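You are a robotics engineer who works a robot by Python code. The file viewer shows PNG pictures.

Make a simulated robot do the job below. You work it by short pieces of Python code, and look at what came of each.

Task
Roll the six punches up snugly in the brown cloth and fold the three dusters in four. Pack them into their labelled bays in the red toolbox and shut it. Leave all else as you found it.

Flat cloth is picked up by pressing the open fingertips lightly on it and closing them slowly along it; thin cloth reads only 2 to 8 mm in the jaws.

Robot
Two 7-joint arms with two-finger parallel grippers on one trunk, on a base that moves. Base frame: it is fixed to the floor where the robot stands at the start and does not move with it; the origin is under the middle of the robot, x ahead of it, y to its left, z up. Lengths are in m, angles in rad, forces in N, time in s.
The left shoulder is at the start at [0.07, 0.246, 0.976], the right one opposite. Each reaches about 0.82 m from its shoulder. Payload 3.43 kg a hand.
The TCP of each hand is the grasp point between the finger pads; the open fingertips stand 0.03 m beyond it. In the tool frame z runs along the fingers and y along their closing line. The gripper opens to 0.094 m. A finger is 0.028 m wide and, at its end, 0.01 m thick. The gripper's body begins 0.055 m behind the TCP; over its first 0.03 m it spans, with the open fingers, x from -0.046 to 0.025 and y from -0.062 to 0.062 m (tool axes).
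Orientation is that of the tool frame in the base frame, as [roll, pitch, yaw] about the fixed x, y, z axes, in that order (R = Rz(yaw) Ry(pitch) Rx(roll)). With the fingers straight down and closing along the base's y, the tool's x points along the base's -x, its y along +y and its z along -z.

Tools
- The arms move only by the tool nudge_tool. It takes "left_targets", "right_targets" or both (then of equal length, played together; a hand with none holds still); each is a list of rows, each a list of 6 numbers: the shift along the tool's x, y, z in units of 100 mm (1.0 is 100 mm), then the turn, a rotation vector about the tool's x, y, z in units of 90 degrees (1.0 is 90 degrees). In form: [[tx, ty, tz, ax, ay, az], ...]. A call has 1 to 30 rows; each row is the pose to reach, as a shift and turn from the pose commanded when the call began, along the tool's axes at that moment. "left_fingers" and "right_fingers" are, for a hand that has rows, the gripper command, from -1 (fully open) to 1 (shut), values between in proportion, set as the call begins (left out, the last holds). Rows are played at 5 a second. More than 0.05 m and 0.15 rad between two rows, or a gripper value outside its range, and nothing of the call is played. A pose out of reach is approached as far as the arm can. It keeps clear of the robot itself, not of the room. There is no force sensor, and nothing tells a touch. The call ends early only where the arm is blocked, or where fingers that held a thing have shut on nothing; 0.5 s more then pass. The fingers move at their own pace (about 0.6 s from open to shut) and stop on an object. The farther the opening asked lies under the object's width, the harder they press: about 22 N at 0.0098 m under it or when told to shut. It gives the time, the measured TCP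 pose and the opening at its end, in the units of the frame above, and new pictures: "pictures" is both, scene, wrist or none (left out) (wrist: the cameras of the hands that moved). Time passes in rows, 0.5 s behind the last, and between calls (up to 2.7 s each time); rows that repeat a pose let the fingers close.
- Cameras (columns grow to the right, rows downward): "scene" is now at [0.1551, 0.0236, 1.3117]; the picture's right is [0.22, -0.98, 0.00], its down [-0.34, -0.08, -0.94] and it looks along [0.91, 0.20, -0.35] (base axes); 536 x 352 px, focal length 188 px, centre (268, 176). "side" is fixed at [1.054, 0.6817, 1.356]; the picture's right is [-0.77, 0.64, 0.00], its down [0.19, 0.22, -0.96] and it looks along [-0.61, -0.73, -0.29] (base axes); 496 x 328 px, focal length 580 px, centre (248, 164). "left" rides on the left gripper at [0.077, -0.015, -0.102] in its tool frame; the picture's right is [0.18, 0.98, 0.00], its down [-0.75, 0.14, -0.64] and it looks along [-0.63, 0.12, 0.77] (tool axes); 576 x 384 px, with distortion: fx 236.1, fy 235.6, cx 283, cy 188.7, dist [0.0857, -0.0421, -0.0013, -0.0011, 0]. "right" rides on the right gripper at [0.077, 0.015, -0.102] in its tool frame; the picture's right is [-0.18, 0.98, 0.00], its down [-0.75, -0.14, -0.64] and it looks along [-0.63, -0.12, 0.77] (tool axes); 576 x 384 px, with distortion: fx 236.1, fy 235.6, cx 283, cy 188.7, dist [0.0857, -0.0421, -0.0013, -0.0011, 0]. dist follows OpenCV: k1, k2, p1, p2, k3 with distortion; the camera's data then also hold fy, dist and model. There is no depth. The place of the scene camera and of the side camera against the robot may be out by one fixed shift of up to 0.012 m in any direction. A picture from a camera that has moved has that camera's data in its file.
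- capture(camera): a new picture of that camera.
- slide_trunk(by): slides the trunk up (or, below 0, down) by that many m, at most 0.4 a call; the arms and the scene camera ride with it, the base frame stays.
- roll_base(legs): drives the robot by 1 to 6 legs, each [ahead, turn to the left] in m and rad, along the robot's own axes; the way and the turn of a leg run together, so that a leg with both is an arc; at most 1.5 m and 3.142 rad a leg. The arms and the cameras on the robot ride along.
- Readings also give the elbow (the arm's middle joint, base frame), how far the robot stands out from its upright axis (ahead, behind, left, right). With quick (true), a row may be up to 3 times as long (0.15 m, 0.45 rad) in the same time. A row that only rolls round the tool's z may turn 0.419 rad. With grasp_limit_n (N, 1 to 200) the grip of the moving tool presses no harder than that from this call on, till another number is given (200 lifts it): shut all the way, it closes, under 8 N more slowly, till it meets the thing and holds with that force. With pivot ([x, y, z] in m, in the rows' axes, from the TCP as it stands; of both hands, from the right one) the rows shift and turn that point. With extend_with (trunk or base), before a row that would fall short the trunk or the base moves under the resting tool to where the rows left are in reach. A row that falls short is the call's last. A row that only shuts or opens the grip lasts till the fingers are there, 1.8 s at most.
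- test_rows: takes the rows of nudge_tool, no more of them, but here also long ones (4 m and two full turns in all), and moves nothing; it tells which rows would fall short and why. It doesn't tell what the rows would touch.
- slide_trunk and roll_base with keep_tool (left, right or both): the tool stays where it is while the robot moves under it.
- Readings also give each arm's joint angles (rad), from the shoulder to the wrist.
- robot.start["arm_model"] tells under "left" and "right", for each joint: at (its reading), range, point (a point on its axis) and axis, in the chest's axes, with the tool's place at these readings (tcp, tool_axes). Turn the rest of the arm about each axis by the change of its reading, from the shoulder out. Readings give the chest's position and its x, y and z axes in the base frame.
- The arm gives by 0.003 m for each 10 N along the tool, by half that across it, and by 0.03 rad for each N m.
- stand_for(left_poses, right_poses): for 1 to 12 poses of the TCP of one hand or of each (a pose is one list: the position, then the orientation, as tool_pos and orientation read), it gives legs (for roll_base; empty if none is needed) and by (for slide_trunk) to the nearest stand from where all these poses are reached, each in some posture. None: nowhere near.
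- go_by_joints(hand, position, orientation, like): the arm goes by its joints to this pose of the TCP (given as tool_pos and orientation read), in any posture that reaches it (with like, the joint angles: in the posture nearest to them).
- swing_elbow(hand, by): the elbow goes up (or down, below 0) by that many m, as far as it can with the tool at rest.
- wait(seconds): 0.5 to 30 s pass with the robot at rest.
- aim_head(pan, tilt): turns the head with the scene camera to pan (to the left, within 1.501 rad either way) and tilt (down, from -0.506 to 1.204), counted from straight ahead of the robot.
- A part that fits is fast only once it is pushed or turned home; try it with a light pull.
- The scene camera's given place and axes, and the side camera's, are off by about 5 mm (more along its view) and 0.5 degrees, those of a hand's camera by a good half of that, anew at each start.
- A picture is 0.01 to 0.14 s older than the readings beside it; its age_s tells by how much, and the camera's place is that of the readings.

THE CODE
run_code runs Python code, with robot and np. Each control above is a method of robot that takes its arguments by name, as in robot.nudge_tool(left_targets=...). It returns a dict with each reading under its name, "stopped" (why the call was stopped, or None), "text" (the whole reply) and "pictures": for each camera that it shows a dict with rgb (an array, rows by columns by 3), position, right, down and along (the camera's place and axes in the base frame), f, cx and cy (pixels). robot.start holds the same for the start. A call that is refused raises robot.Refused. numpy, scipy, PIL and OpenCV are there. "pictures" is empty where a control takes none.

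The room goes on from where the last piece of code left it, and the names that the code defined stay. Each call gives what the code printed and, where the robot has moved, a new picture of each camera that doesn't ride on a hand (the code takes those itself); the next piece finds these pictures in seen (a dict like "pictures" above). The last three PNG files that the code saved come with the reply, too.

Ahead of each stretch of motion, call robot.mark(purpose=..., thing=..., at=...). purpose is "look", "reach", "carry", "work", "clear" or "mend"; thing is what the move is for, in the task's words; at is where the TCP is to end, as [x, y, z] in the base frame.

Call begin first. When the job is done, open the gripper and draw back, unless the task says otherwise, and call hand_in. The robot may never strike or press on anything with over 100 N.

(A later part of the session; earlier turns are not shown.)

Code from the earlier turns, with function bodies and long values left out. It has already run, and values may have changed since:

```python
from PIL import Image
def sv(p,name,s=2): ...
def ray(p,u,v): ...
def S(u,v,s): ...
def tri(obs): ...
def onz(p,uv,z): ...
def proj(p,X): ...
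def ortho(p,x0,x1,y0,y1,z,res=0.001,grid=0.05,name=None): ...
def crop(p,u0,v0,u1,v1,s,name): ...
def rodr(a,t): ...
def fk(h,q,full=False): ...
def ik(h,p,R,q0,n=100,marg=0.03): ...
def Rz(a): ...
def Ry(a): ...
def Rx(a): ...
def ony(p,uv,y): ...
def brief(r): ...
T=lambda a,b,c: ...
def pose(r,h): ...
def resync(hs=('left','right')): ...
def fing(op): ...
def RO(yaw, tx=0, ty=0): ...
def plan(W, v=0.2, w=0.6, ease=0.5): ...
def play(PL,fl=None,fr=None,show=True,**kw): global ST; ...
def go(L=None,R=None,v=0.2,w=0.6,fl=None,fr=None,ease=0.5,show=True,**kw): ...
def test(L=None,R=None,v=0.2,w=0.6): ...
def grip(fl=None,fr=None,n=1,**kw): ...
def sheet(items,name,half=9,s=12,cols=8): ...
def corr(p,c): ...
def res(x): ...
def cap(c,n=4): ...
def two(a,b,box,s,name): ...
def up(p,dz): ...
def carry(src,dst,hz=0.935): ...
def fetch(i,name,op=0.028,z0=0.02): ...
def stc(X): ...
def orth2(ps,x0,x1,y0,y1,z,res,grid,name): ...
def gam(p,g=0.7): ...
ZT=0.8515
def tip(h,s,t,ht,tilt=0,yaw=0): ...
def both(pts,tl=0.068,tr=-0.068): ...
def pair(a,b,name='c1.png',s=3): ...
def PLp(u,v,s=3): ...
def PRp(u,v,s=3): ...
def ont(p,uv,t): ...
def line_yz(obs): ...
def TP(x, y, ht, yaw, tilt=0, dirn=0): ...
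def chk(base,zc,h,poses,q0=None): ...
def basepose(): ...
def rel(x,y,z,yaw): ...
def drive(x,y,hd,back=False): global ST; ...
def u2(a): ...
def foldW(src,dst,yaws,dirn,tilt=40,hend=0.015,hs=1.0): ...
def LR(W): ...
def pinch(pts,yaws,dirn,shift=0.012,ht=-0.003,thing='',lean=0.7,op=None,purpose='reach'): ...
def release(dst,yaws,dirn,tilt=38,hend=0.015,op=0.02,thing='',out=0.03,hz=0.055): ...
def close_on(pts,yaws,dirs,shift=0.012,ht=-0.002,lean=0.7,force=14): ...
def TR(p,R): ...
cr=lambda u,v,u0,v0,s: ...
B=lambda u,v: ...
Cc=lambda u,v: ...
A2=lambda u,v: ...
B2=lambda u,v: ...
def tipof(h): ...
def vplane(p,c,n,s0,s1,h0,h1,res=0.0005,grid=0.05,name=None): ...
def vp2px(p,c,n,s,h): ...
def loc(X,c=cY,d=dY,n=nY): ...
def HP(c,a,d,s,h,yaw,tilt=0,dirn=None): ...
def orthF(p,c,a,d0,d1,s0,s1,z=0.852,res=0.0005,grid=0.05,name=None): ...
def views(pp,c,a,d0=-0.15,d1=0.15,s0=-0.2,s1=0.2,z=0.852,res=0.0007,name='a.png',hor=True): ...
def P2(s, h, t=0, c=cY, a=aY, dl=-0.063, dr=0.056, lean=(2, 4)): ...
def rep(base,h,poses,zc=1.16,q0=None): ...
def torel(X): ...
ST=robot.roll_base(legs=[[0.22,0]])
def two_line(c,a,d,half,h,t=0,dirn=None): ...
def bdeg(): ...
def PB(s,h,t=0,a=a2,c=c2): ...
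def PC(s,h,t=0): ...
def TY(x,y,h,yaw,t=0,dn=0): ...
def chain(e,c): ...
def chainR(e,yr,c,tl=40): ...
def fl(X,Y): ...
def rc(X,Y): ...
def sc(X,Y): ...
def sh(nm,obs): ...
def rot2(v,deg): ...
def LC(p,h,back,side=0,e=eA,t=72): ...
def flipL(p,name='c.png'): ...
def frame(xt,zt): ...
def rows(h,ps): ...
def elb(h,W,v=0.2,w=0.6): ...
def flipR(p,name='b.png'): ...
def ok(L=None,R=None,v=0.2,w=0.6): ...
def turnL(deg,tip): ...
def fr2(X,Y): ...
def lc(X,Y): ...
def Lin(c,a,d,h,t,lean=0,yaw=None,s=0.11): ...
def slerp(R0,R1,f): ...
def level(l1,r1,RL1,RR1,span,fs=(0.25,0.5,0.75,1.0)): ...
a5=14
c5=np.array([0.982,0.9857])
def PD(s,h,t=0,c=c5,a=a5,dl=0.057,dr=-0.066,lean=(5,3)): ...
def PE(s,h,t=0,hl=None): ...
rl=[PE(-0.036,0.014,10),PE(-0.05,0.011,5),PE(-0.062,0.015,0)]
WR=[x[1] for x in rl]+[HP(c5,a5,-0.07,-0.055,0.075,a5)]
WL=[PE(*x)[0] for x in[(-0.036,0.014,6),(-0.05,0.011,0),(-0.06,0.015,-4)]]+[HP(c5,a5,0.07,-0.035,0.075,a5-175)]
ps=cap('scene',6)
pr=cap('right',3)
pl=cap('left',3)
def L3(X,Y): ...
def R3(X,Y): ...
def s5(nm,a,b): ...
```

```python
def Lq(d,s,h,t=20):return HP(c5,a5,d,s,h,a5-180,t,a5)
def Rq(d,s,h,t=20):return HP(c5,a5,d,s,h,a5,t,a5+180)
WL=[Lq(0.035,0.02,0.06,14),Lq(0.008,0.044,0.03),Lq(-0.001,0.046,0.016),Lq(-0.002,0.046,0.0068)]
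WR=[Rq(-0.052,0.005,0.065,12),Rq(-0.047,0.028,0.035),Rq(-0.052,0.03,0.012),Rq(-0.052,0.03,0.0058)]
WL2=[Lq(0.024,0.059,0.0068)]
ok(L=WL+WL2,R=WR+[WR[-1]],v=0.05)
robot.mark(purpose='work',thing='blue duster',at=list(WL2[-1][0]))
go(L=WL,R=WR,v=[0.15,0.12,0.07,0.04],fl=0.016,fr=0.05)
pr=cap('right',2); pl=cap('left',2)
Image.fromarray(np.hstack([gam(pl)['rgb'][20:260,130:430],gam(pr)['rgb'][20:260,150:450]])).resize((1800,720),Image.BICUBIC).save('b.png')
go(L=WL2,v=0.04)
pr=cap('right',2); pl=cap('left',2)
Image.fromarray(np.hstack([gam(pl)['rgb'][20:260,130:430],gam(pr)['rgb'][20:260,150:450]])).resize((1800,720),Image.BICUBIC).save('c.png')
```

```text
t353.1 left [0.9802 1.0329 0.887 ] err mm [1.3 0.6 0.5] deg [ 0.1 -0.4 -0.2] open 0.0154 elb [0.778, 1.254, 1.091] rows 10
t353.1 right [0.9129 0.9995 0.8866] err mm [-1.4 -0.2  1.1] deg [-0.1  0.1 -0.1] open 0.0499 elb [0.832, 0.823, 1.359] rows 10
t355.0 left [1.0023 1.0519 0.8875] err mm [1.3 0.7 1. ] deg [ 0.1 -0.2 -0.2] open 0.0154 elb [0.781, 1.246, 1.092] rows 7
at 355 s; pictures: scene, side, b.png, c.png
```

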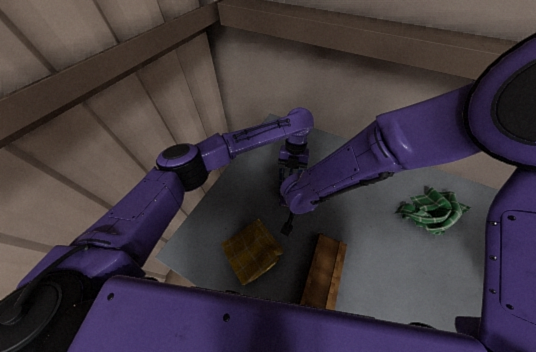

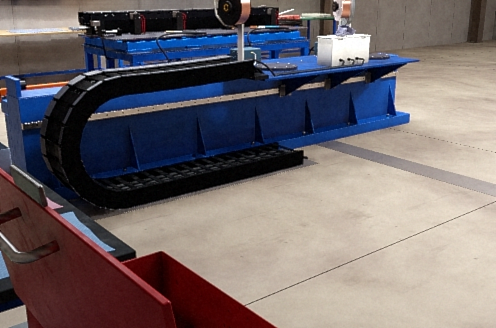

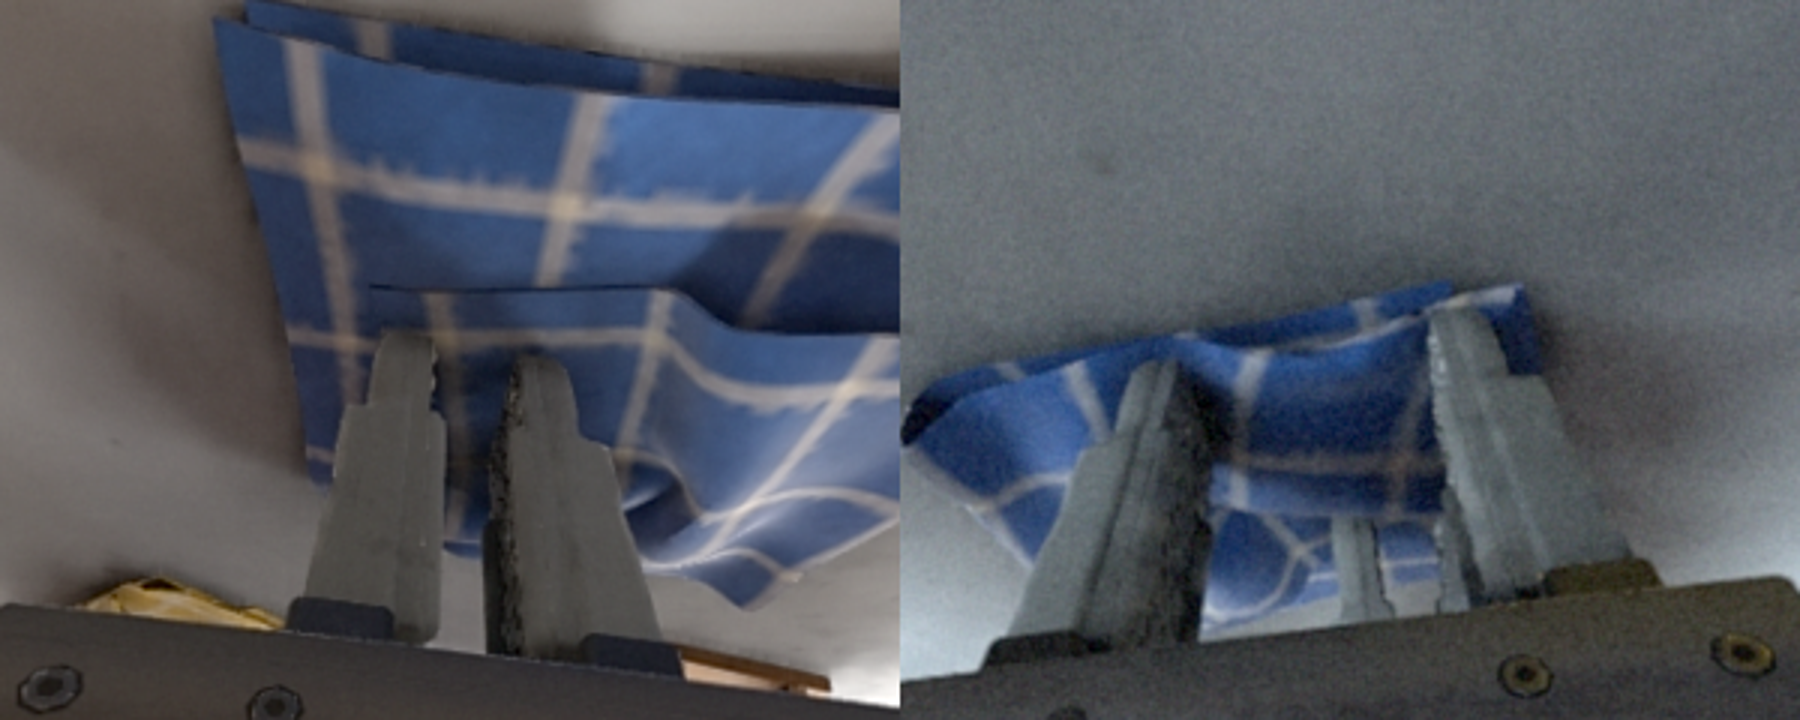

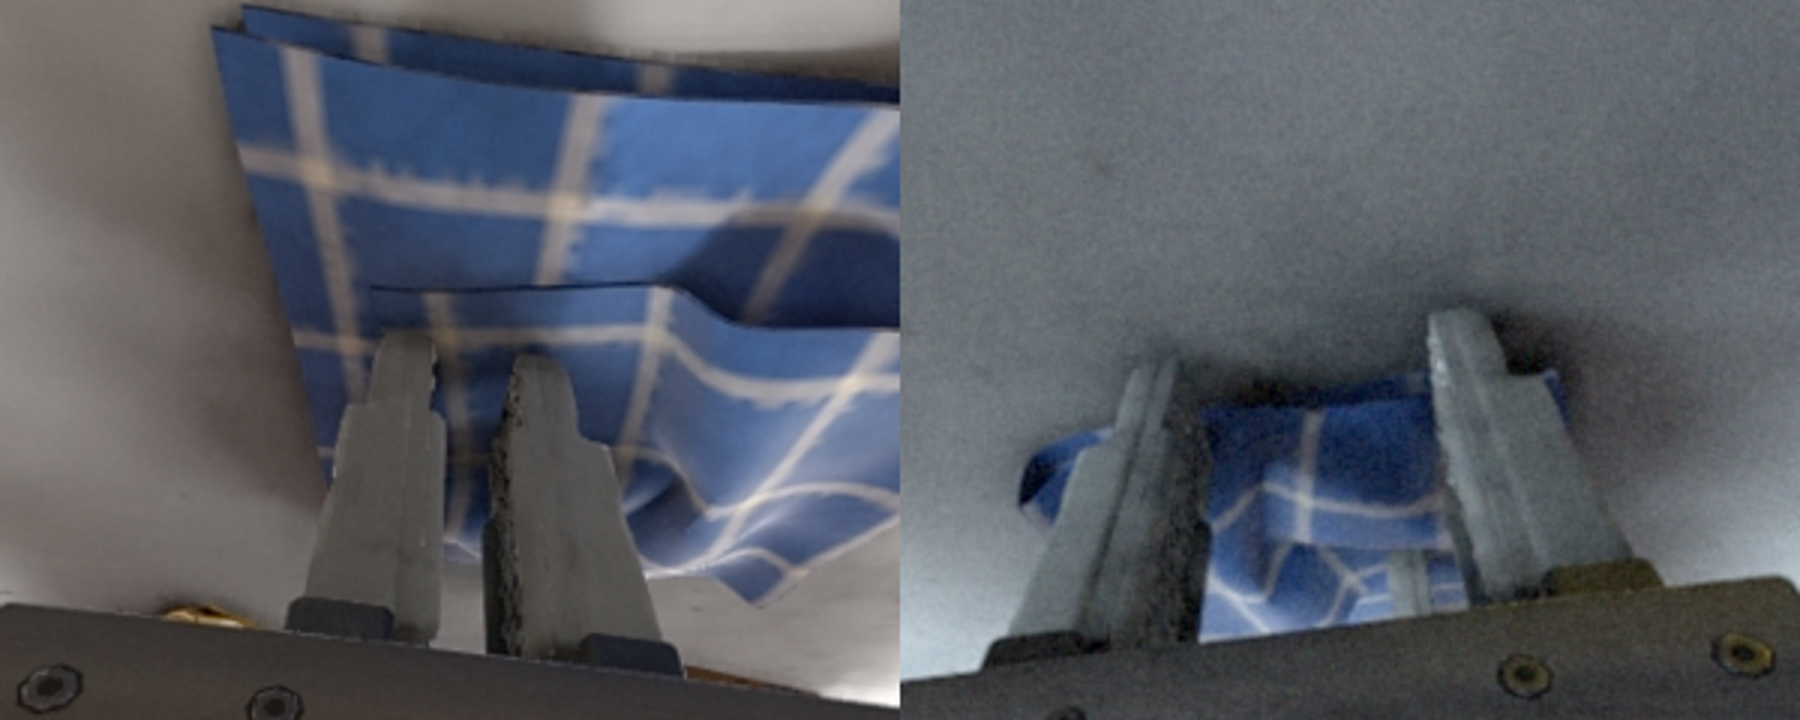

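```python
WR=[Rq(-0.05,0.034,0.035),Rq(-0.024,0.043,0.037),Rq(-0.025,0.043,0.014),Rq(-0.025,0.043,0.0025)]
ok(R=WR,v=0.05)
robot.mark(purpose='mend',thing='blue duster',at=list(Lq(0.046,0.07,0.007)[0]))
go(R=WR,v=[0.1,0.1,0.07,0.04])
pr=cap('right',2); pl=cap('left',2)
Image.fromarray(np.hstack([gam(pl)['rgb'][20:260,130:430],gam(pr)['rgb'][20:260,150:450]])).resize((1800,720),Image.BICUBIC).save('b.png')
go(L=[Lq(0.045,0.069,0.0072)],v=0.04)
pr=cap('right',2); pl=cap('left',2)
Image.fromarray(np.hstack([gam(pl)['rgb'][20:260,130:430],gam(pr)['rgb'][20:260,150:450]])).resize((1800,720),Image.BICUBIC).save('c.png')
```

```text
t357.1 right [0.9359 1.019  0.8862] err mm [-1.5  0.1  4. ] deg [ 0.1 -0.1 -0.2] open 0.0496 elb [0.845, 0.823, 1.346] rows 9
t358.7 left [1.0203 1.0665 0.888 ] err mm [1.4 0.5 1.1] deg [ 0.1 -0.2 -0.3] open 0.0154 elb [0.785, 1.234, 1.097] rows 6
at 359 s; pictures: scene, side, b.png, c.png
```

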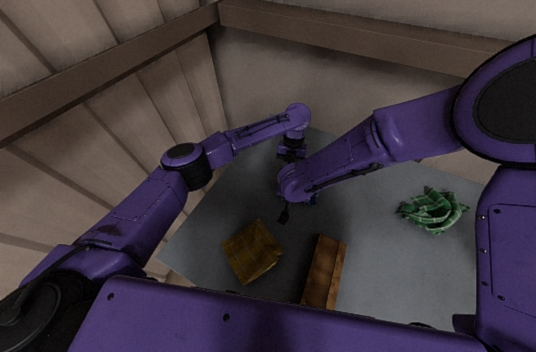

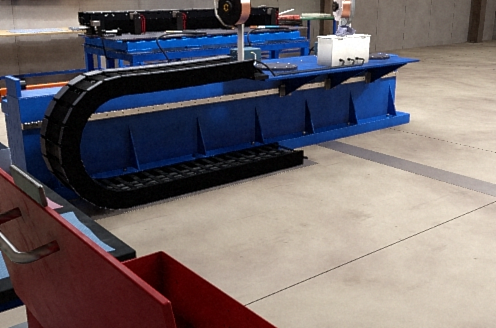

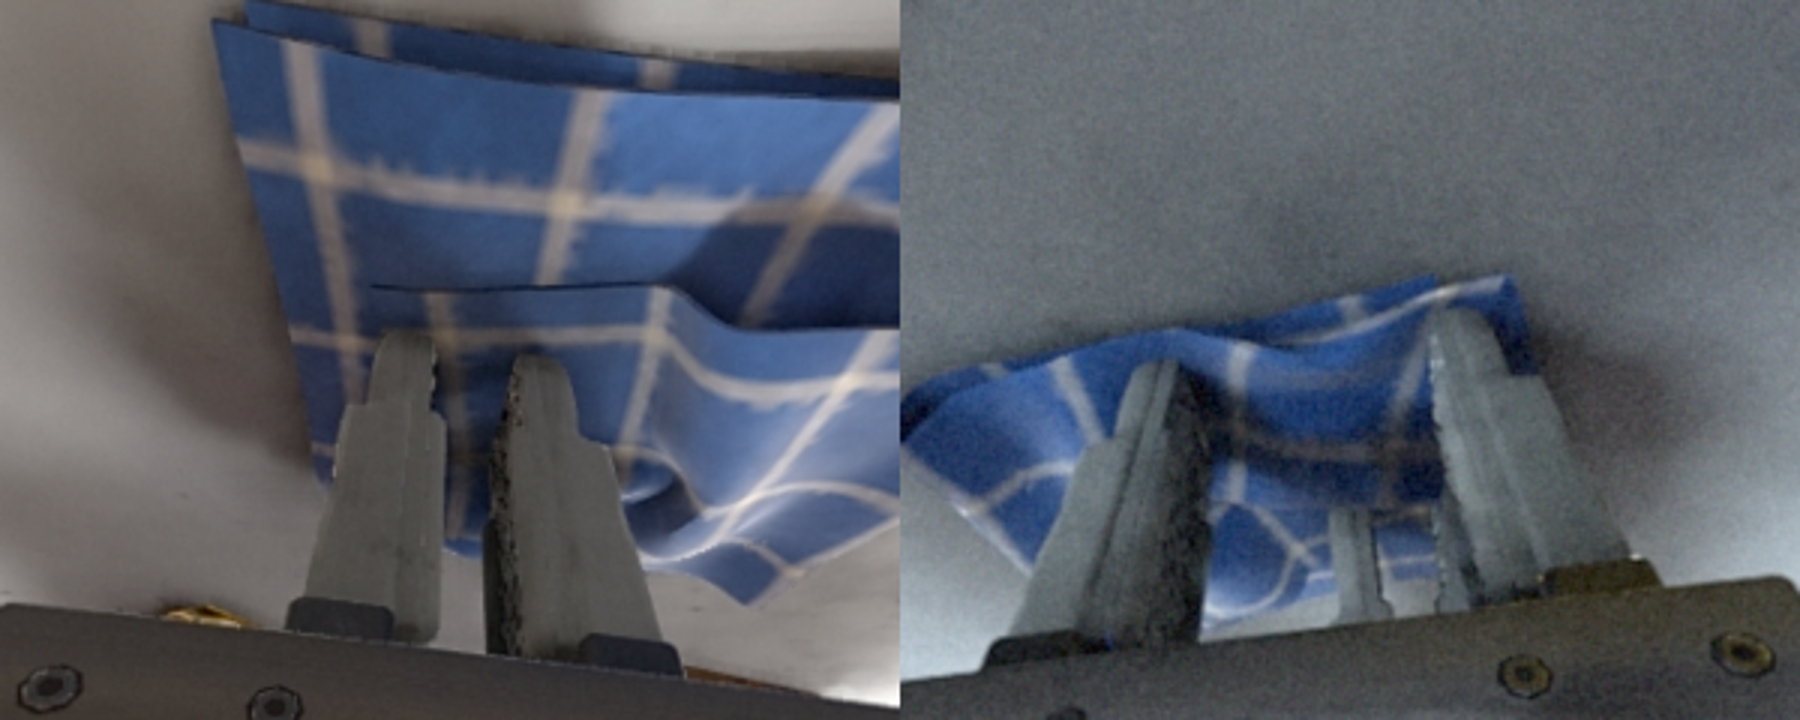

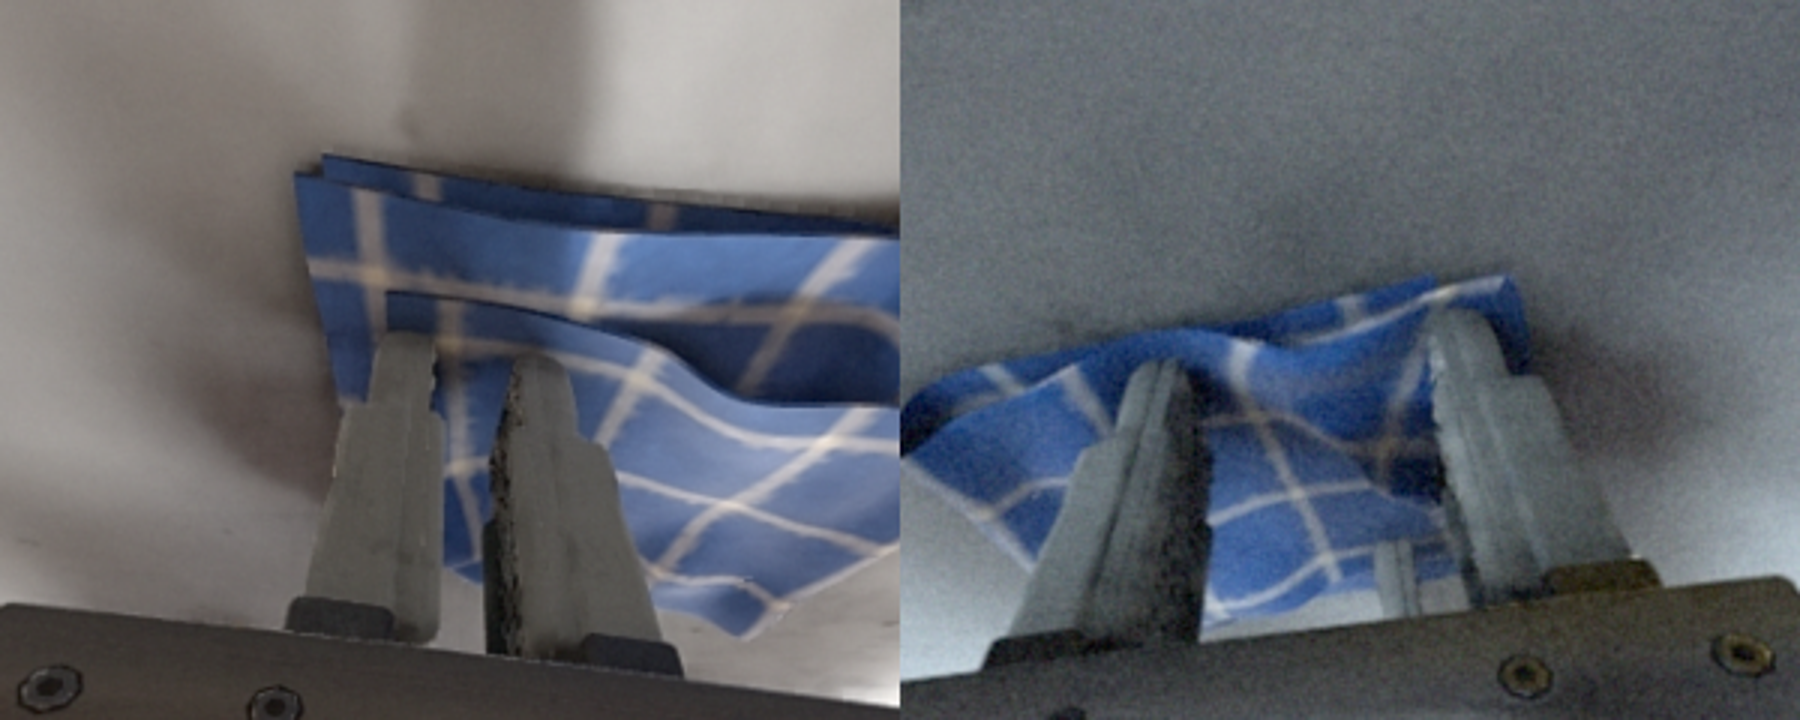

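```python
WL=[Lq(0.05,0.07,0.04,16),rel(0.46,0.20,1.04,-105)]
WR=[Rq(-0.03,0.04,0.04,16),rel(0.46,-0.04,1.03,40),rel(0.50,-0.12,1.035,80)]
WL=[WL[0],rel(0.49,0.13,1.0,-140),WL[1]]
ok(L=WL,R=WR);print(elb('left',WL).max(0).round(2),elb('right',WR).round(2)[-1])
robot.mark(purpose='clear',thing='blue duster',at=list(WR[-1][0]))
go(L=WL,R=WR,v=[0.12,0.2,0.2],w=0.7,fl=0.03,fr=0.035)
ps=cap('scene',8);pr=cap('right',4)
views([ps],c5,a5,-0.1,0.14,-0.08,0.16,res=0.0004)
crop(gam(ps),385,170,485,250,10,'b.png');Image.fromarray(gam(pr)['rgb']).resize((1152,768),Image.BICUBIC).save('c.png')
```

```text
[0.79 1.43 1.2 ] [0.92 0.64 1.28]
t362.3 left [0.8961 1.2437 1.0401] err mm [1.6 1.  0.1] deg [-0.1 -0.3 -0. ] open 0.0294 elb [0.621, 1.436, 1.2] rows 16
t362.3 right [1.0274 0.9489 1.0358] err mm [-1.6 -0.7  0.8] deg [ 0.1  0.2 -0.1] open 0.0346 elb [0.916, 0.6359, 1.2799] rows 16
at 362 s; pictures: scene, side, a.png, b.png, c.png
```

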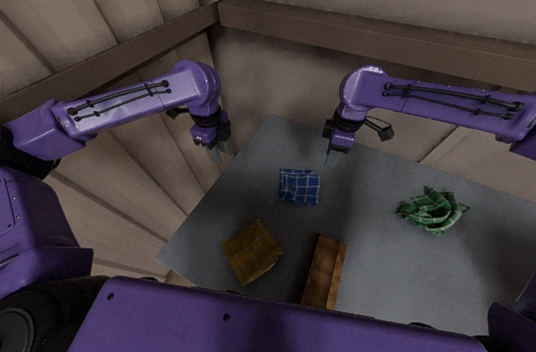

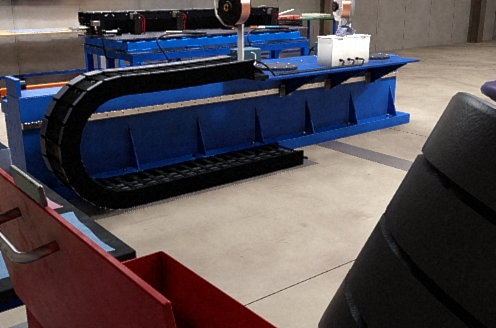

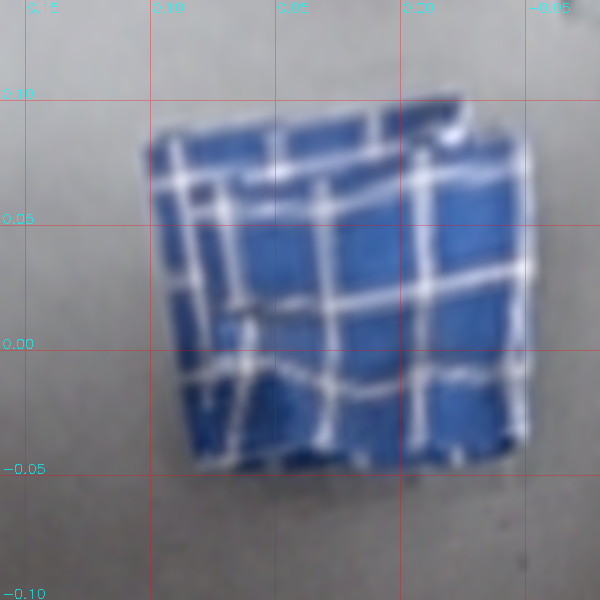

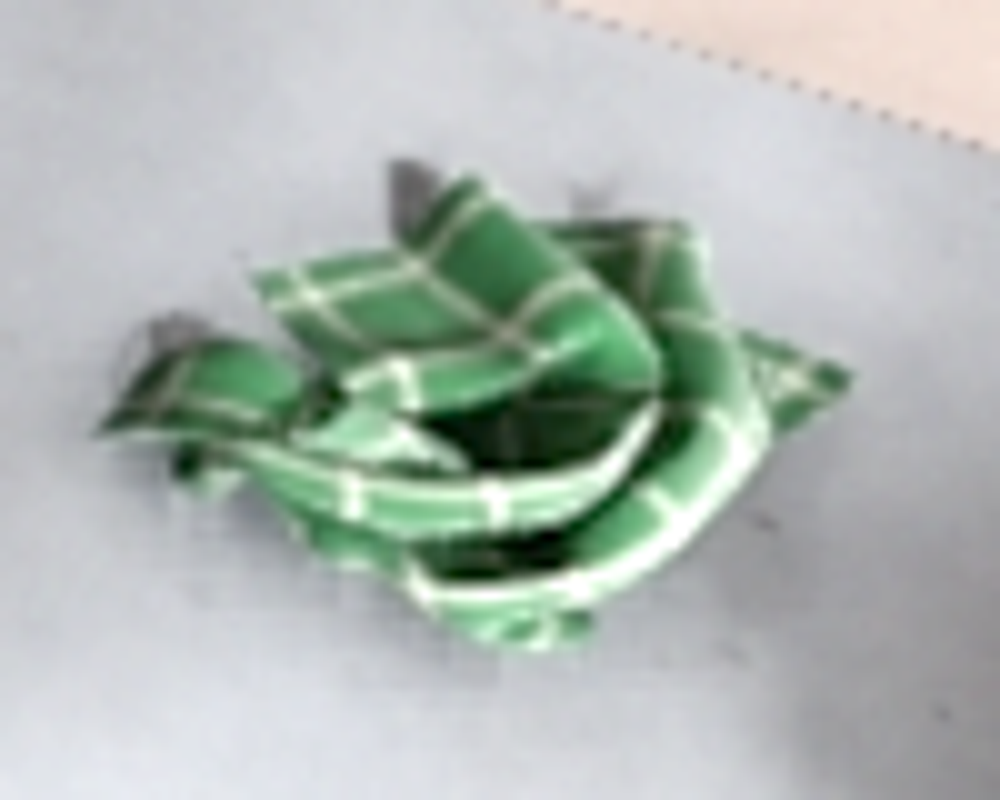

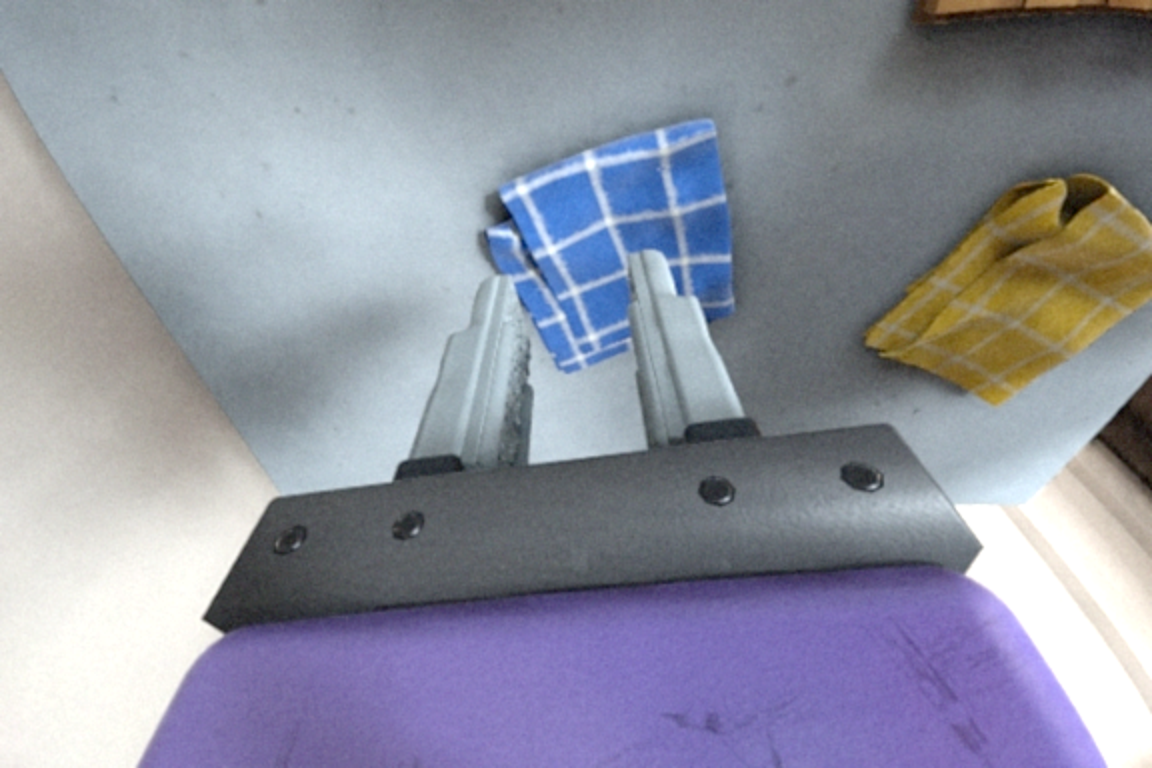

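```python
print(ST['stands out'],ST['robot x, y, heading']);psG=ps
robot.mark(purpose='reach',thing='green duster',at=[1.05,0.68,0.89])
ST=robot.roll_base(legs=[[0,float(np.radians(-17)-ST['robot x, y, heading'][2])]]);resync();brief(ST)
ps=cap('scene',8);pr=cap('right',4);pl=cap('left',4)
Image.fromarray(np.hstack([gam(pl)['rgb'],gam(pr)['rgb']])).resize((1728,576),Image.BICUBIC).save('c.png')
cG=np.array([1.1,0.6]);views([psG,pr,pl],cG,0,-0.15,0.15,-0.17,0.17,res=0.0006)
```

```text
[0.55, 0.27, 0.53, 0.46] [0.5181, 0.912, 0.307]
t 364.5 stopped None base [0.5179, 0.9121, -0.297] chest [0.5168, 0.9144, 1.1624]
  left [1.0161, 0.9695, 1.0399] [3.138, 0.002, 1.009] open 0.0294 q [1.78, 0.956, 1.529, 1.96, -0.744, -2.012, -0.161] elb [0.899, 1.283, 1.201]
  right [0.9572, 0.6528, 1.0358] [3.138, 0.003, -2.047] open 0.0346 q [2.101, 0.586, 1.11, 1.731, -0.661, -1.635, 0.098] elb [0.687, 0.459, 1.281]
at 364 s; pictures: scene, side, c.png, a.png
```

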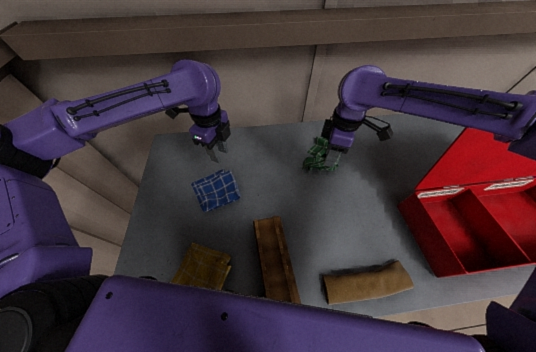

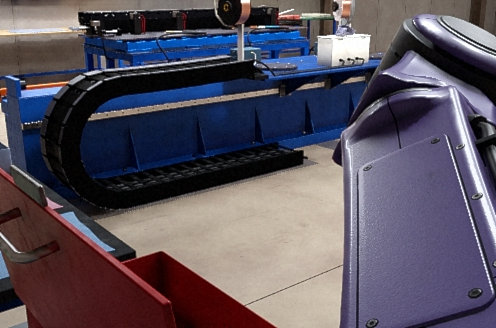

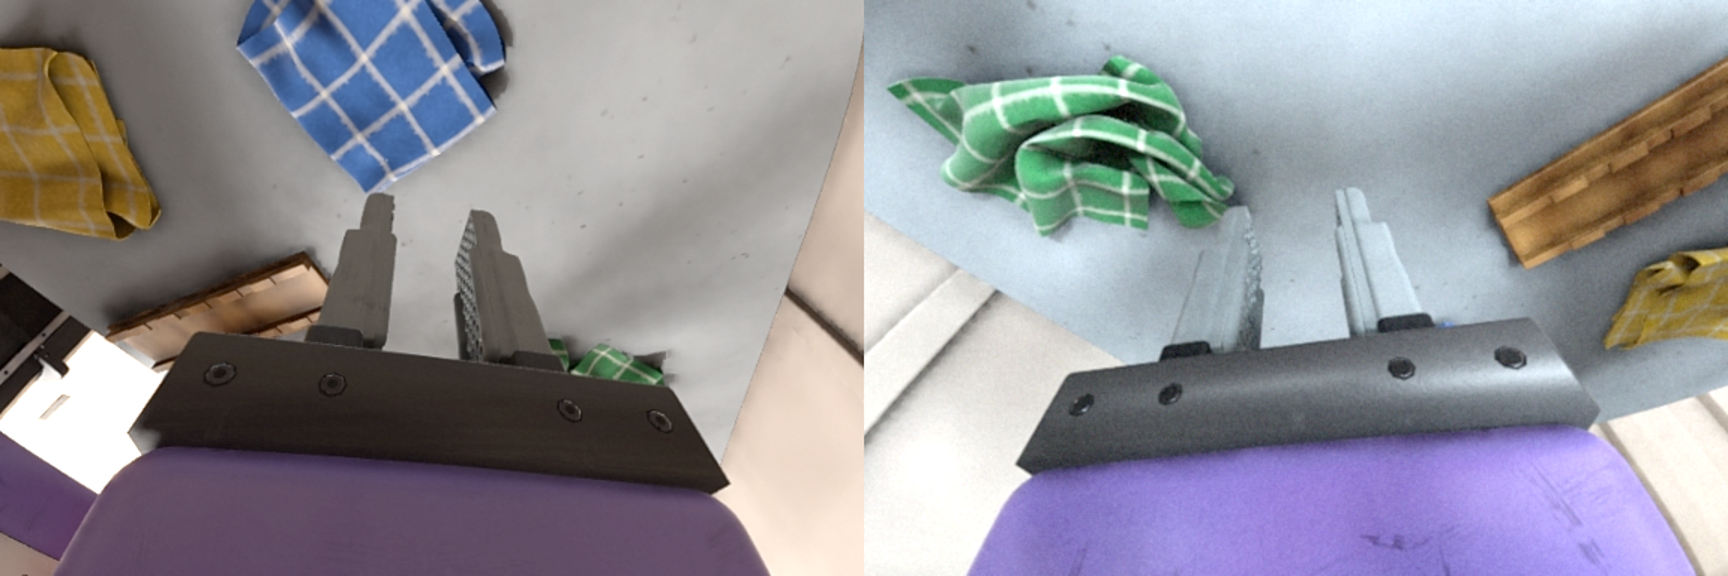

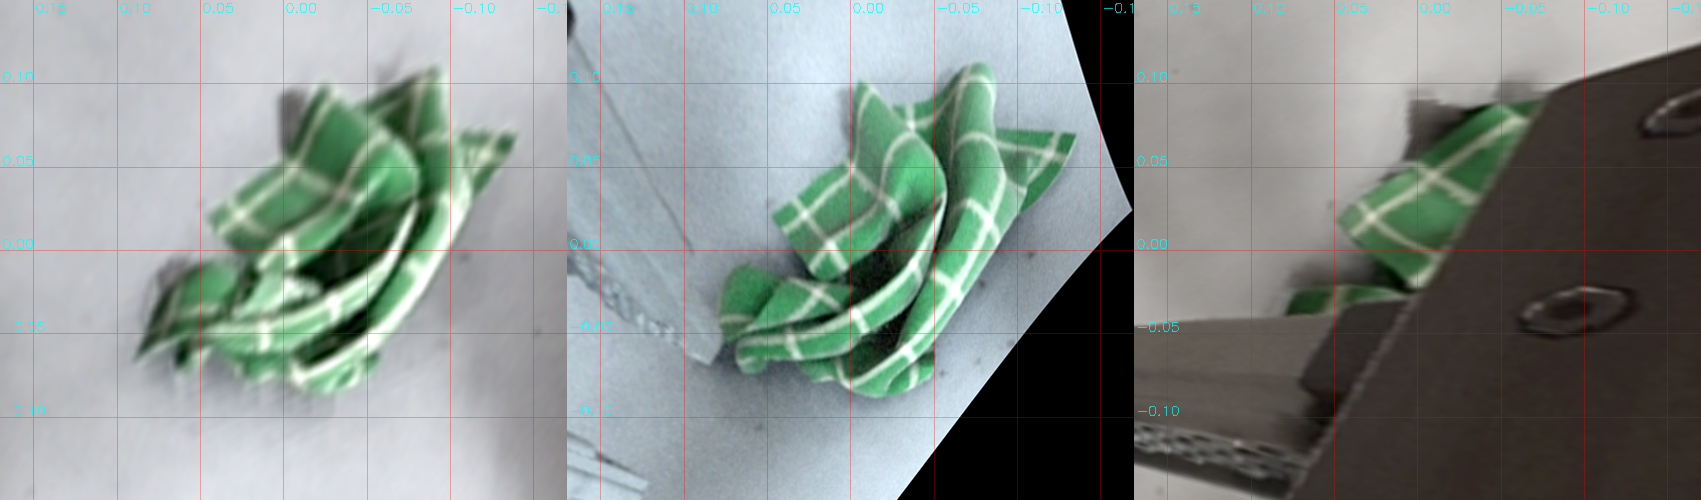

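```python
pr=cap('right',8);pl=cap('left',8)
crop(gam(pr),10,25,270,175,6,'b.png');crop(gam(pl),350,210,460,270,10,'c.png')
def g2(nm,obs):
    X,e=tri(obs);print(nm,X[:2],'h %.4f'%(X[2]-ZT),e);return X
def oz(p,d,s):return proj(p,np.array([[1.1+d,0.6+s,0.852]]))[0]
g2('corner',[(pr,oz(pr,0.019,0.046)),(pl,oz(pl,0.018,0.047))])
g2('cross1',[(pr,oz(pr,0.019,0.027)),(pl,oz(pl,0.019,0.029))])
g2('cross2',[(pr,oz(pr,0.046,-0.004)),(pl,oz(pl,0.044,-0.009))])
g2('cross3',[(pr,oz(pr,-0.003,0.011)),(pl,oz(pl,-0.016,-0.002)),(psG,oz(psG,0.002,-0.002))])
g2('cross4',[(pr,oz(pr,0.027,-0.025)),(psG,oz(psG,0.031,-0.04))])
```

```text
corner [1.1186 0.6461] h 0.0002 [0.0005, 0.0005]
cross1 [1.1196 0.6272] h -0.0006 [0.0002, 0.0002]
cross2 [1.1431 0.596 ] h 0.0038 [0.0002, 0.0002]
cross3 [1.0865 0.6102] h 0.0138 [0.0015, 0.0059, 0.0045]
cross4 [1.1103 0.5762] h 0.0237 [0.0008, 0.0008]
at 364 s; pictures: b.png, c.png
```

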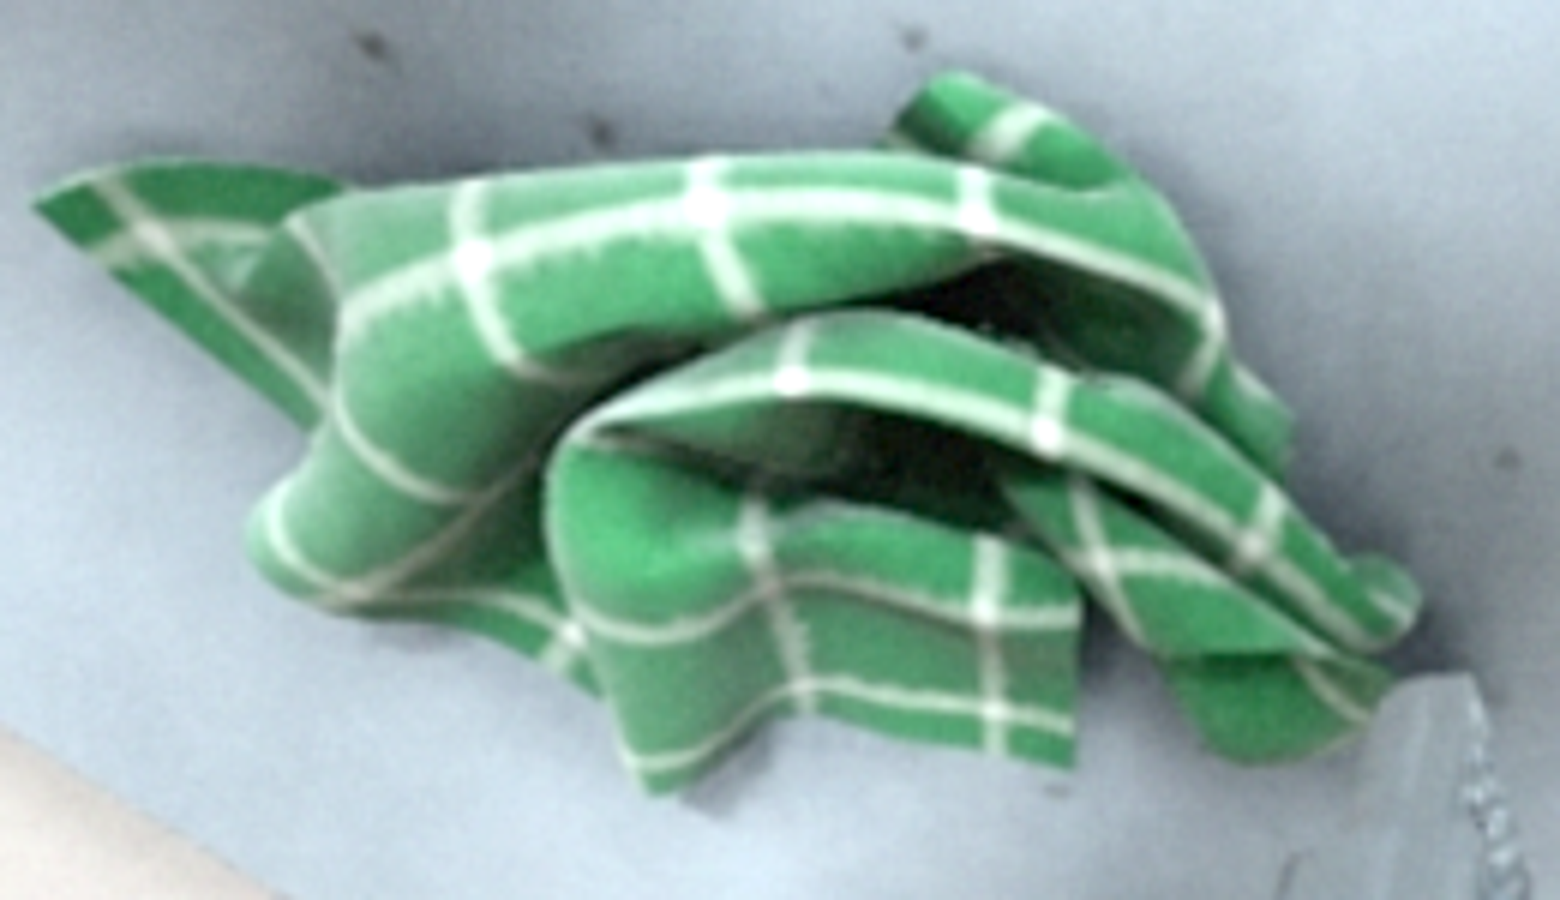

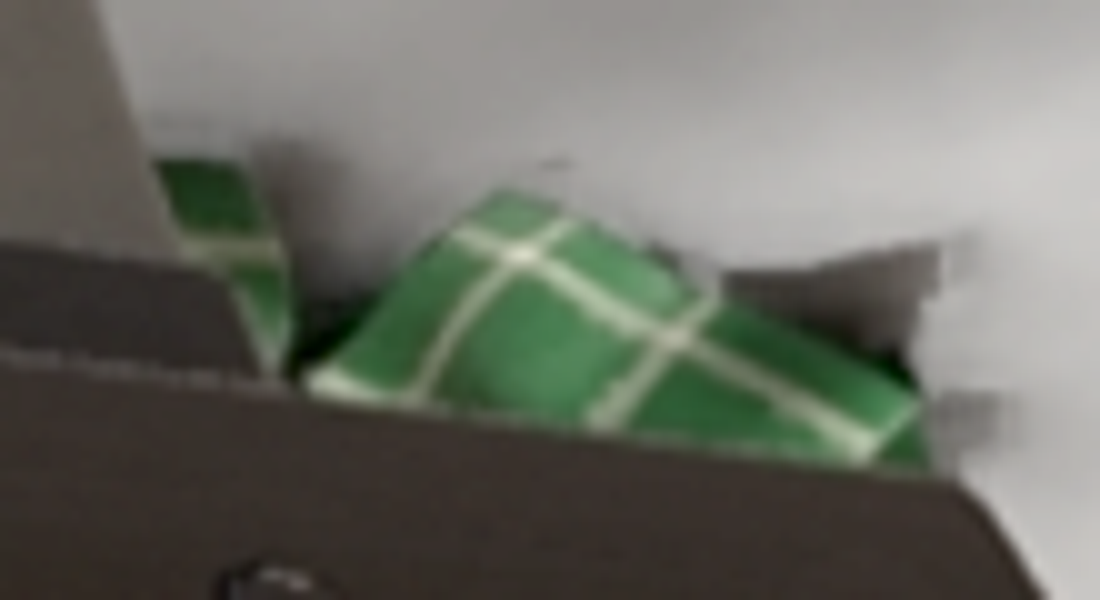

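```python
G1=np.array([1.1186,0.646]);dg=268
pc=G1+(0.013+0.016)*u2(dg)
Hg=np.array([0.98,0.74])
WR=[TP(1.04,0.635,0.09,30),TP(*pc,0.04,-2),TP(*pc,-0.002,-2,0.7,dg)]
up1=[TP(*(pc+0.012*u2(dg)),-0.002,-2),TP(1.09,0.62,0.12,5),TP(1.03,0.67,0.28,30),TP(*Hg,0.41,60)]
test(R=WR+up1);print(elb('right',WR+up1).round(2)[::2])
```

```text
26 rows: every row is in reach
[[0.69 0.46 1.28]
 [0.73 0.49 1.26]
 [0.77 0.54 1.22]
 [0.79 0.57 1.17]
 [0.75 0.54 1.27]
 [0.72 0.54 1.33]
 [0.71 0.58 1.37]]
at 364 s; pictures: scene, side
```

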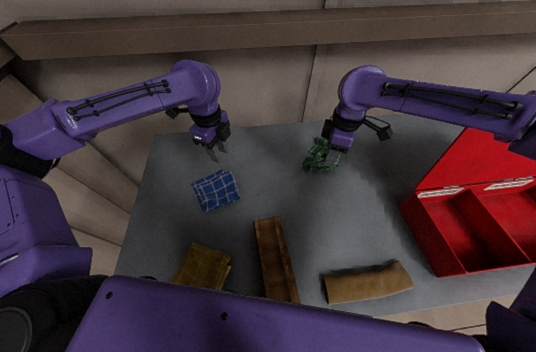

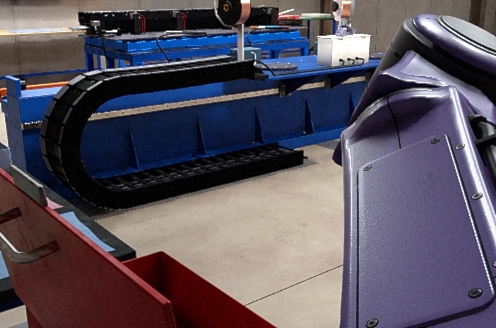

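```python
robot.mark(purpose='reach',thing='green duster',at=list(WR[-1][0]))
go(R=WR[:2],fr=0.032)
pr=cap('right',4)
crop(gam(pr),180,40,400,220,5,'c.png');views([pr],cG,0,-0.06,0.09,-0.06,0.09,res=0.0002)
```

```text
t367.2 right [1.1177 0.6169 0.9214] err mm [ 0.1 -0.1 -0.1] deg [ 0.2  0.2 -0.1] open 0.0317 elb [0.792, 0.583, 1.182] rows 12
at 367 s; pictures: scene, side, c.png, a.png
```

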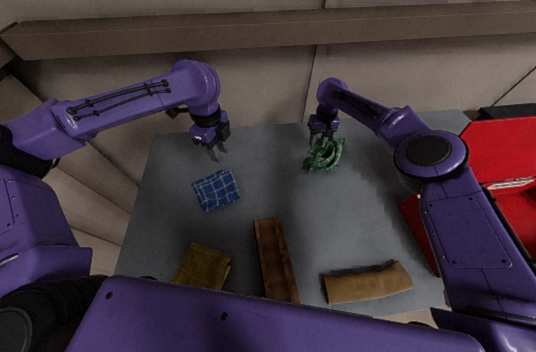

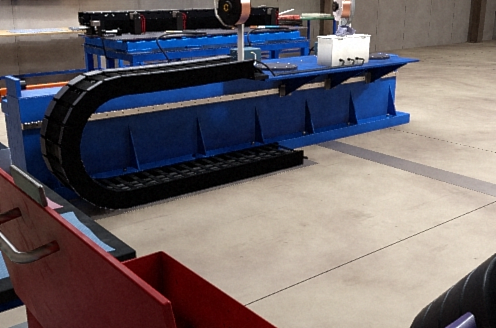

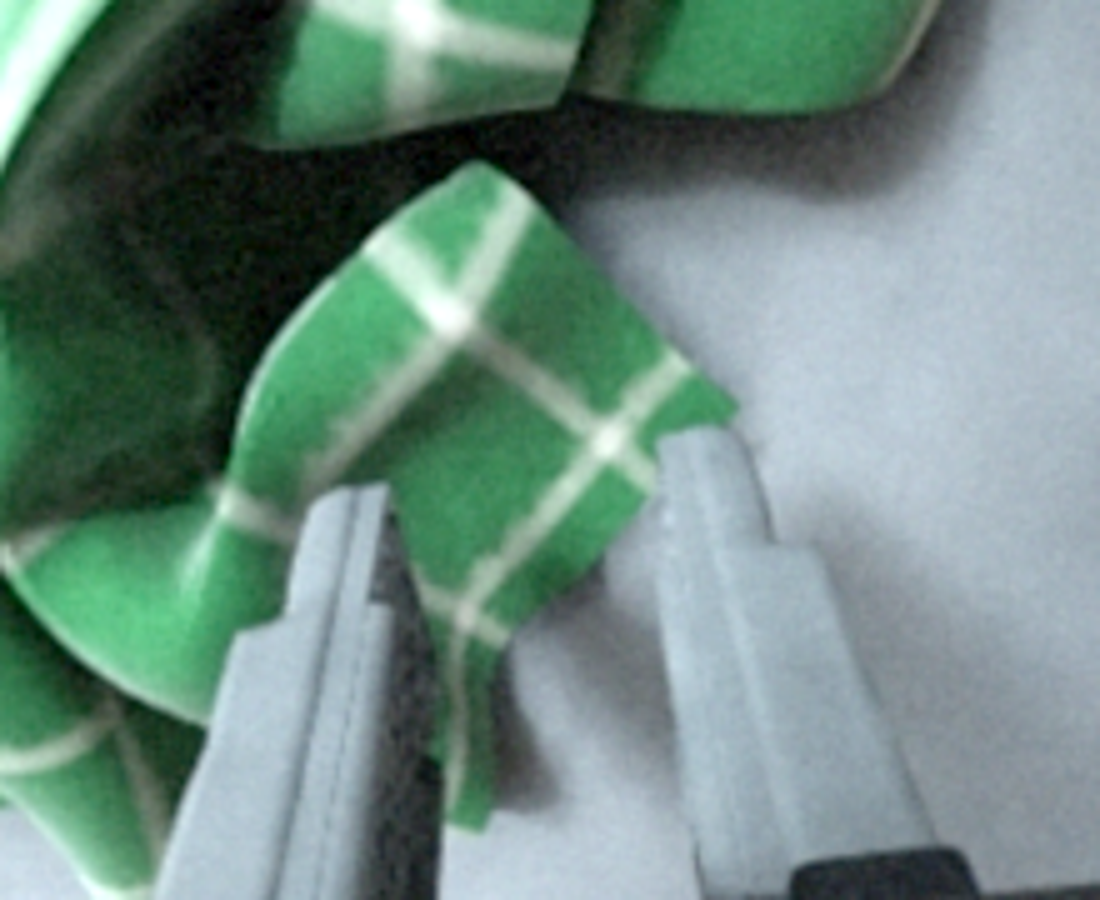

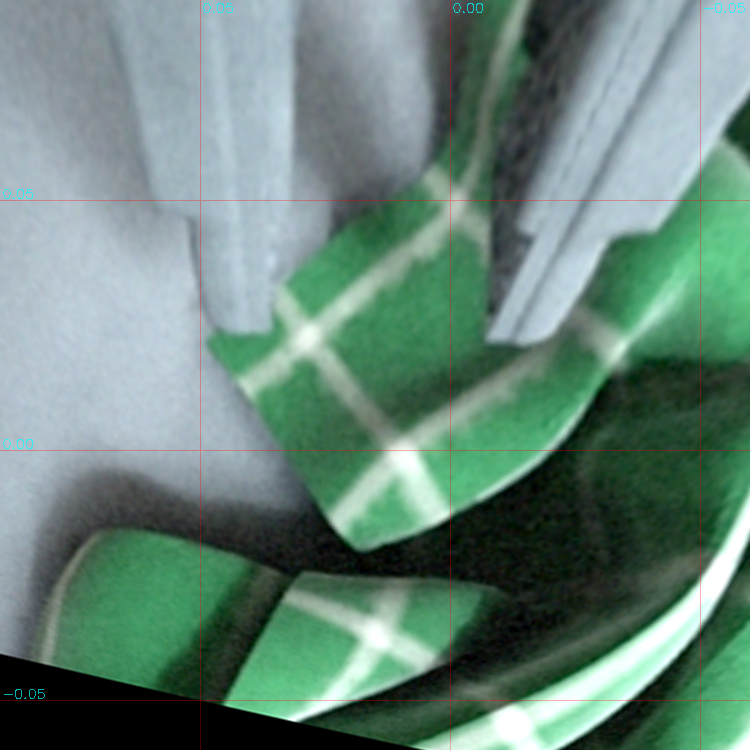

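```python
pc=np.array([1.1222,0.6212]);dg=268
go(R=[TP(*pc,0.012,-2,0.4,dg),TP(*pc,-0.002,-2,0.4,dg)],v=[0.1,0.05])
robot.mark(purpose='work',thing='green duster',at=list(TP(*pc,-0.002,-2)[0]))
PL={'right':[TP(*(pc+0.008*min(1,k/4)*u2(dg)),-0.002,-2,0.4,dg) for k in range(1,6)]}
play(PL,fr=0,grasp_limit_n=7.9)
pr=cap('right',4);crop(gam(pr),180,40,400,220,5,'c.png')
```

```text
t368.7 right [1.1221 0.6203 0.8824] err mm [-0.1 -0.7  2.9] deg [-0.1 -0.2 -0.1] open 0.0314 elb [0.796, 0.601, 1.15] rows 6
t370.3 right [1.1215 0.6121 0.8823] err mm [-0.4 -0.9  2.8] deg [-0.3 -0.3 -0.2] open 0.0102 elb [0.795, 0.597, 1.151] rows 5
at 370 s; pictures: scene, side, c.png
```

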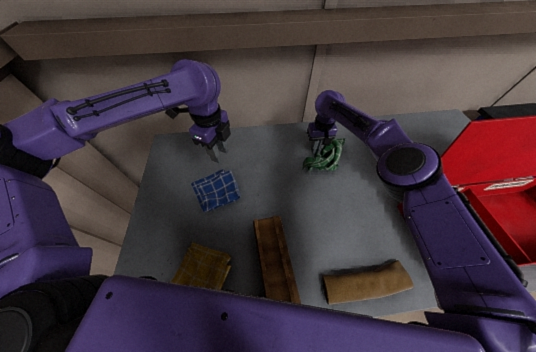

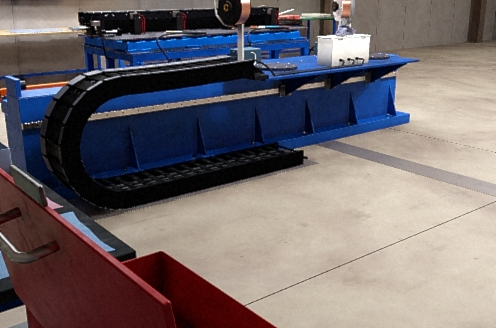

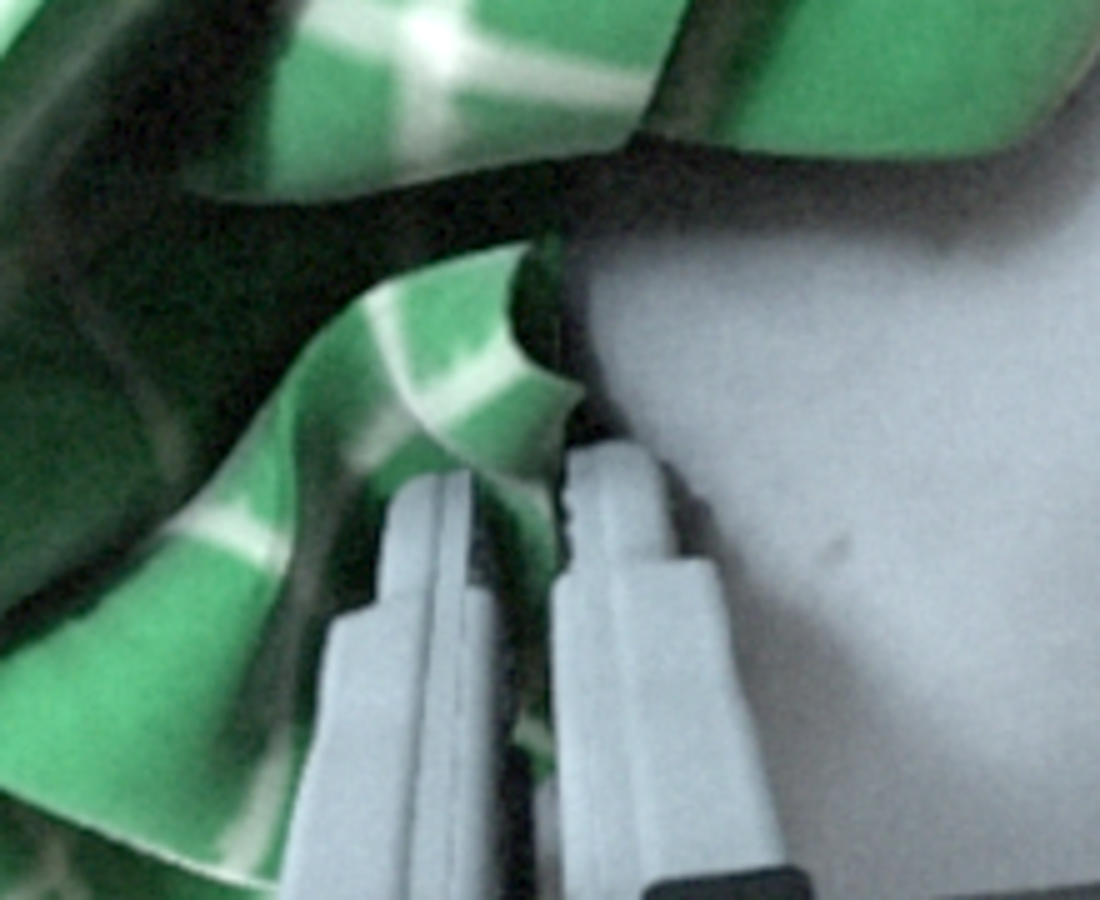

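```python
e=pc+0.008*u2(dg)
play({'right':[TP(*e,-0.0003,-2)]*3},fr=0,grasp_limit_n=18)
robot.mark(purpose='work',thing='green duster',at=list(TP(*Hg,0.41,60)[0]))
go(R=[TP(1.112,0.615,0.06,0)],v=0.12)
pr=cap('right',4);crop(gam(pr),180,40,400,220,5,'c.png')
```

```text
t371.0 right [1.1216 0.6125 0.8824] err mm [-0.3 -0.7  1.2] deg [ 0.  -0.3 -0.2] open 0.0026 elb [0.795, 0.596, 1.152] rows 3
t372.6 right [1.1118 0.6149 0.942 ] err mm [-0.2 -0.1  0.5] deg [-0.1 -0.1 -0.1] open 0.0026 elb [0.786, 0.569, 1.2] rows 6
at 373 s; pictures: scene, side, c.png
```

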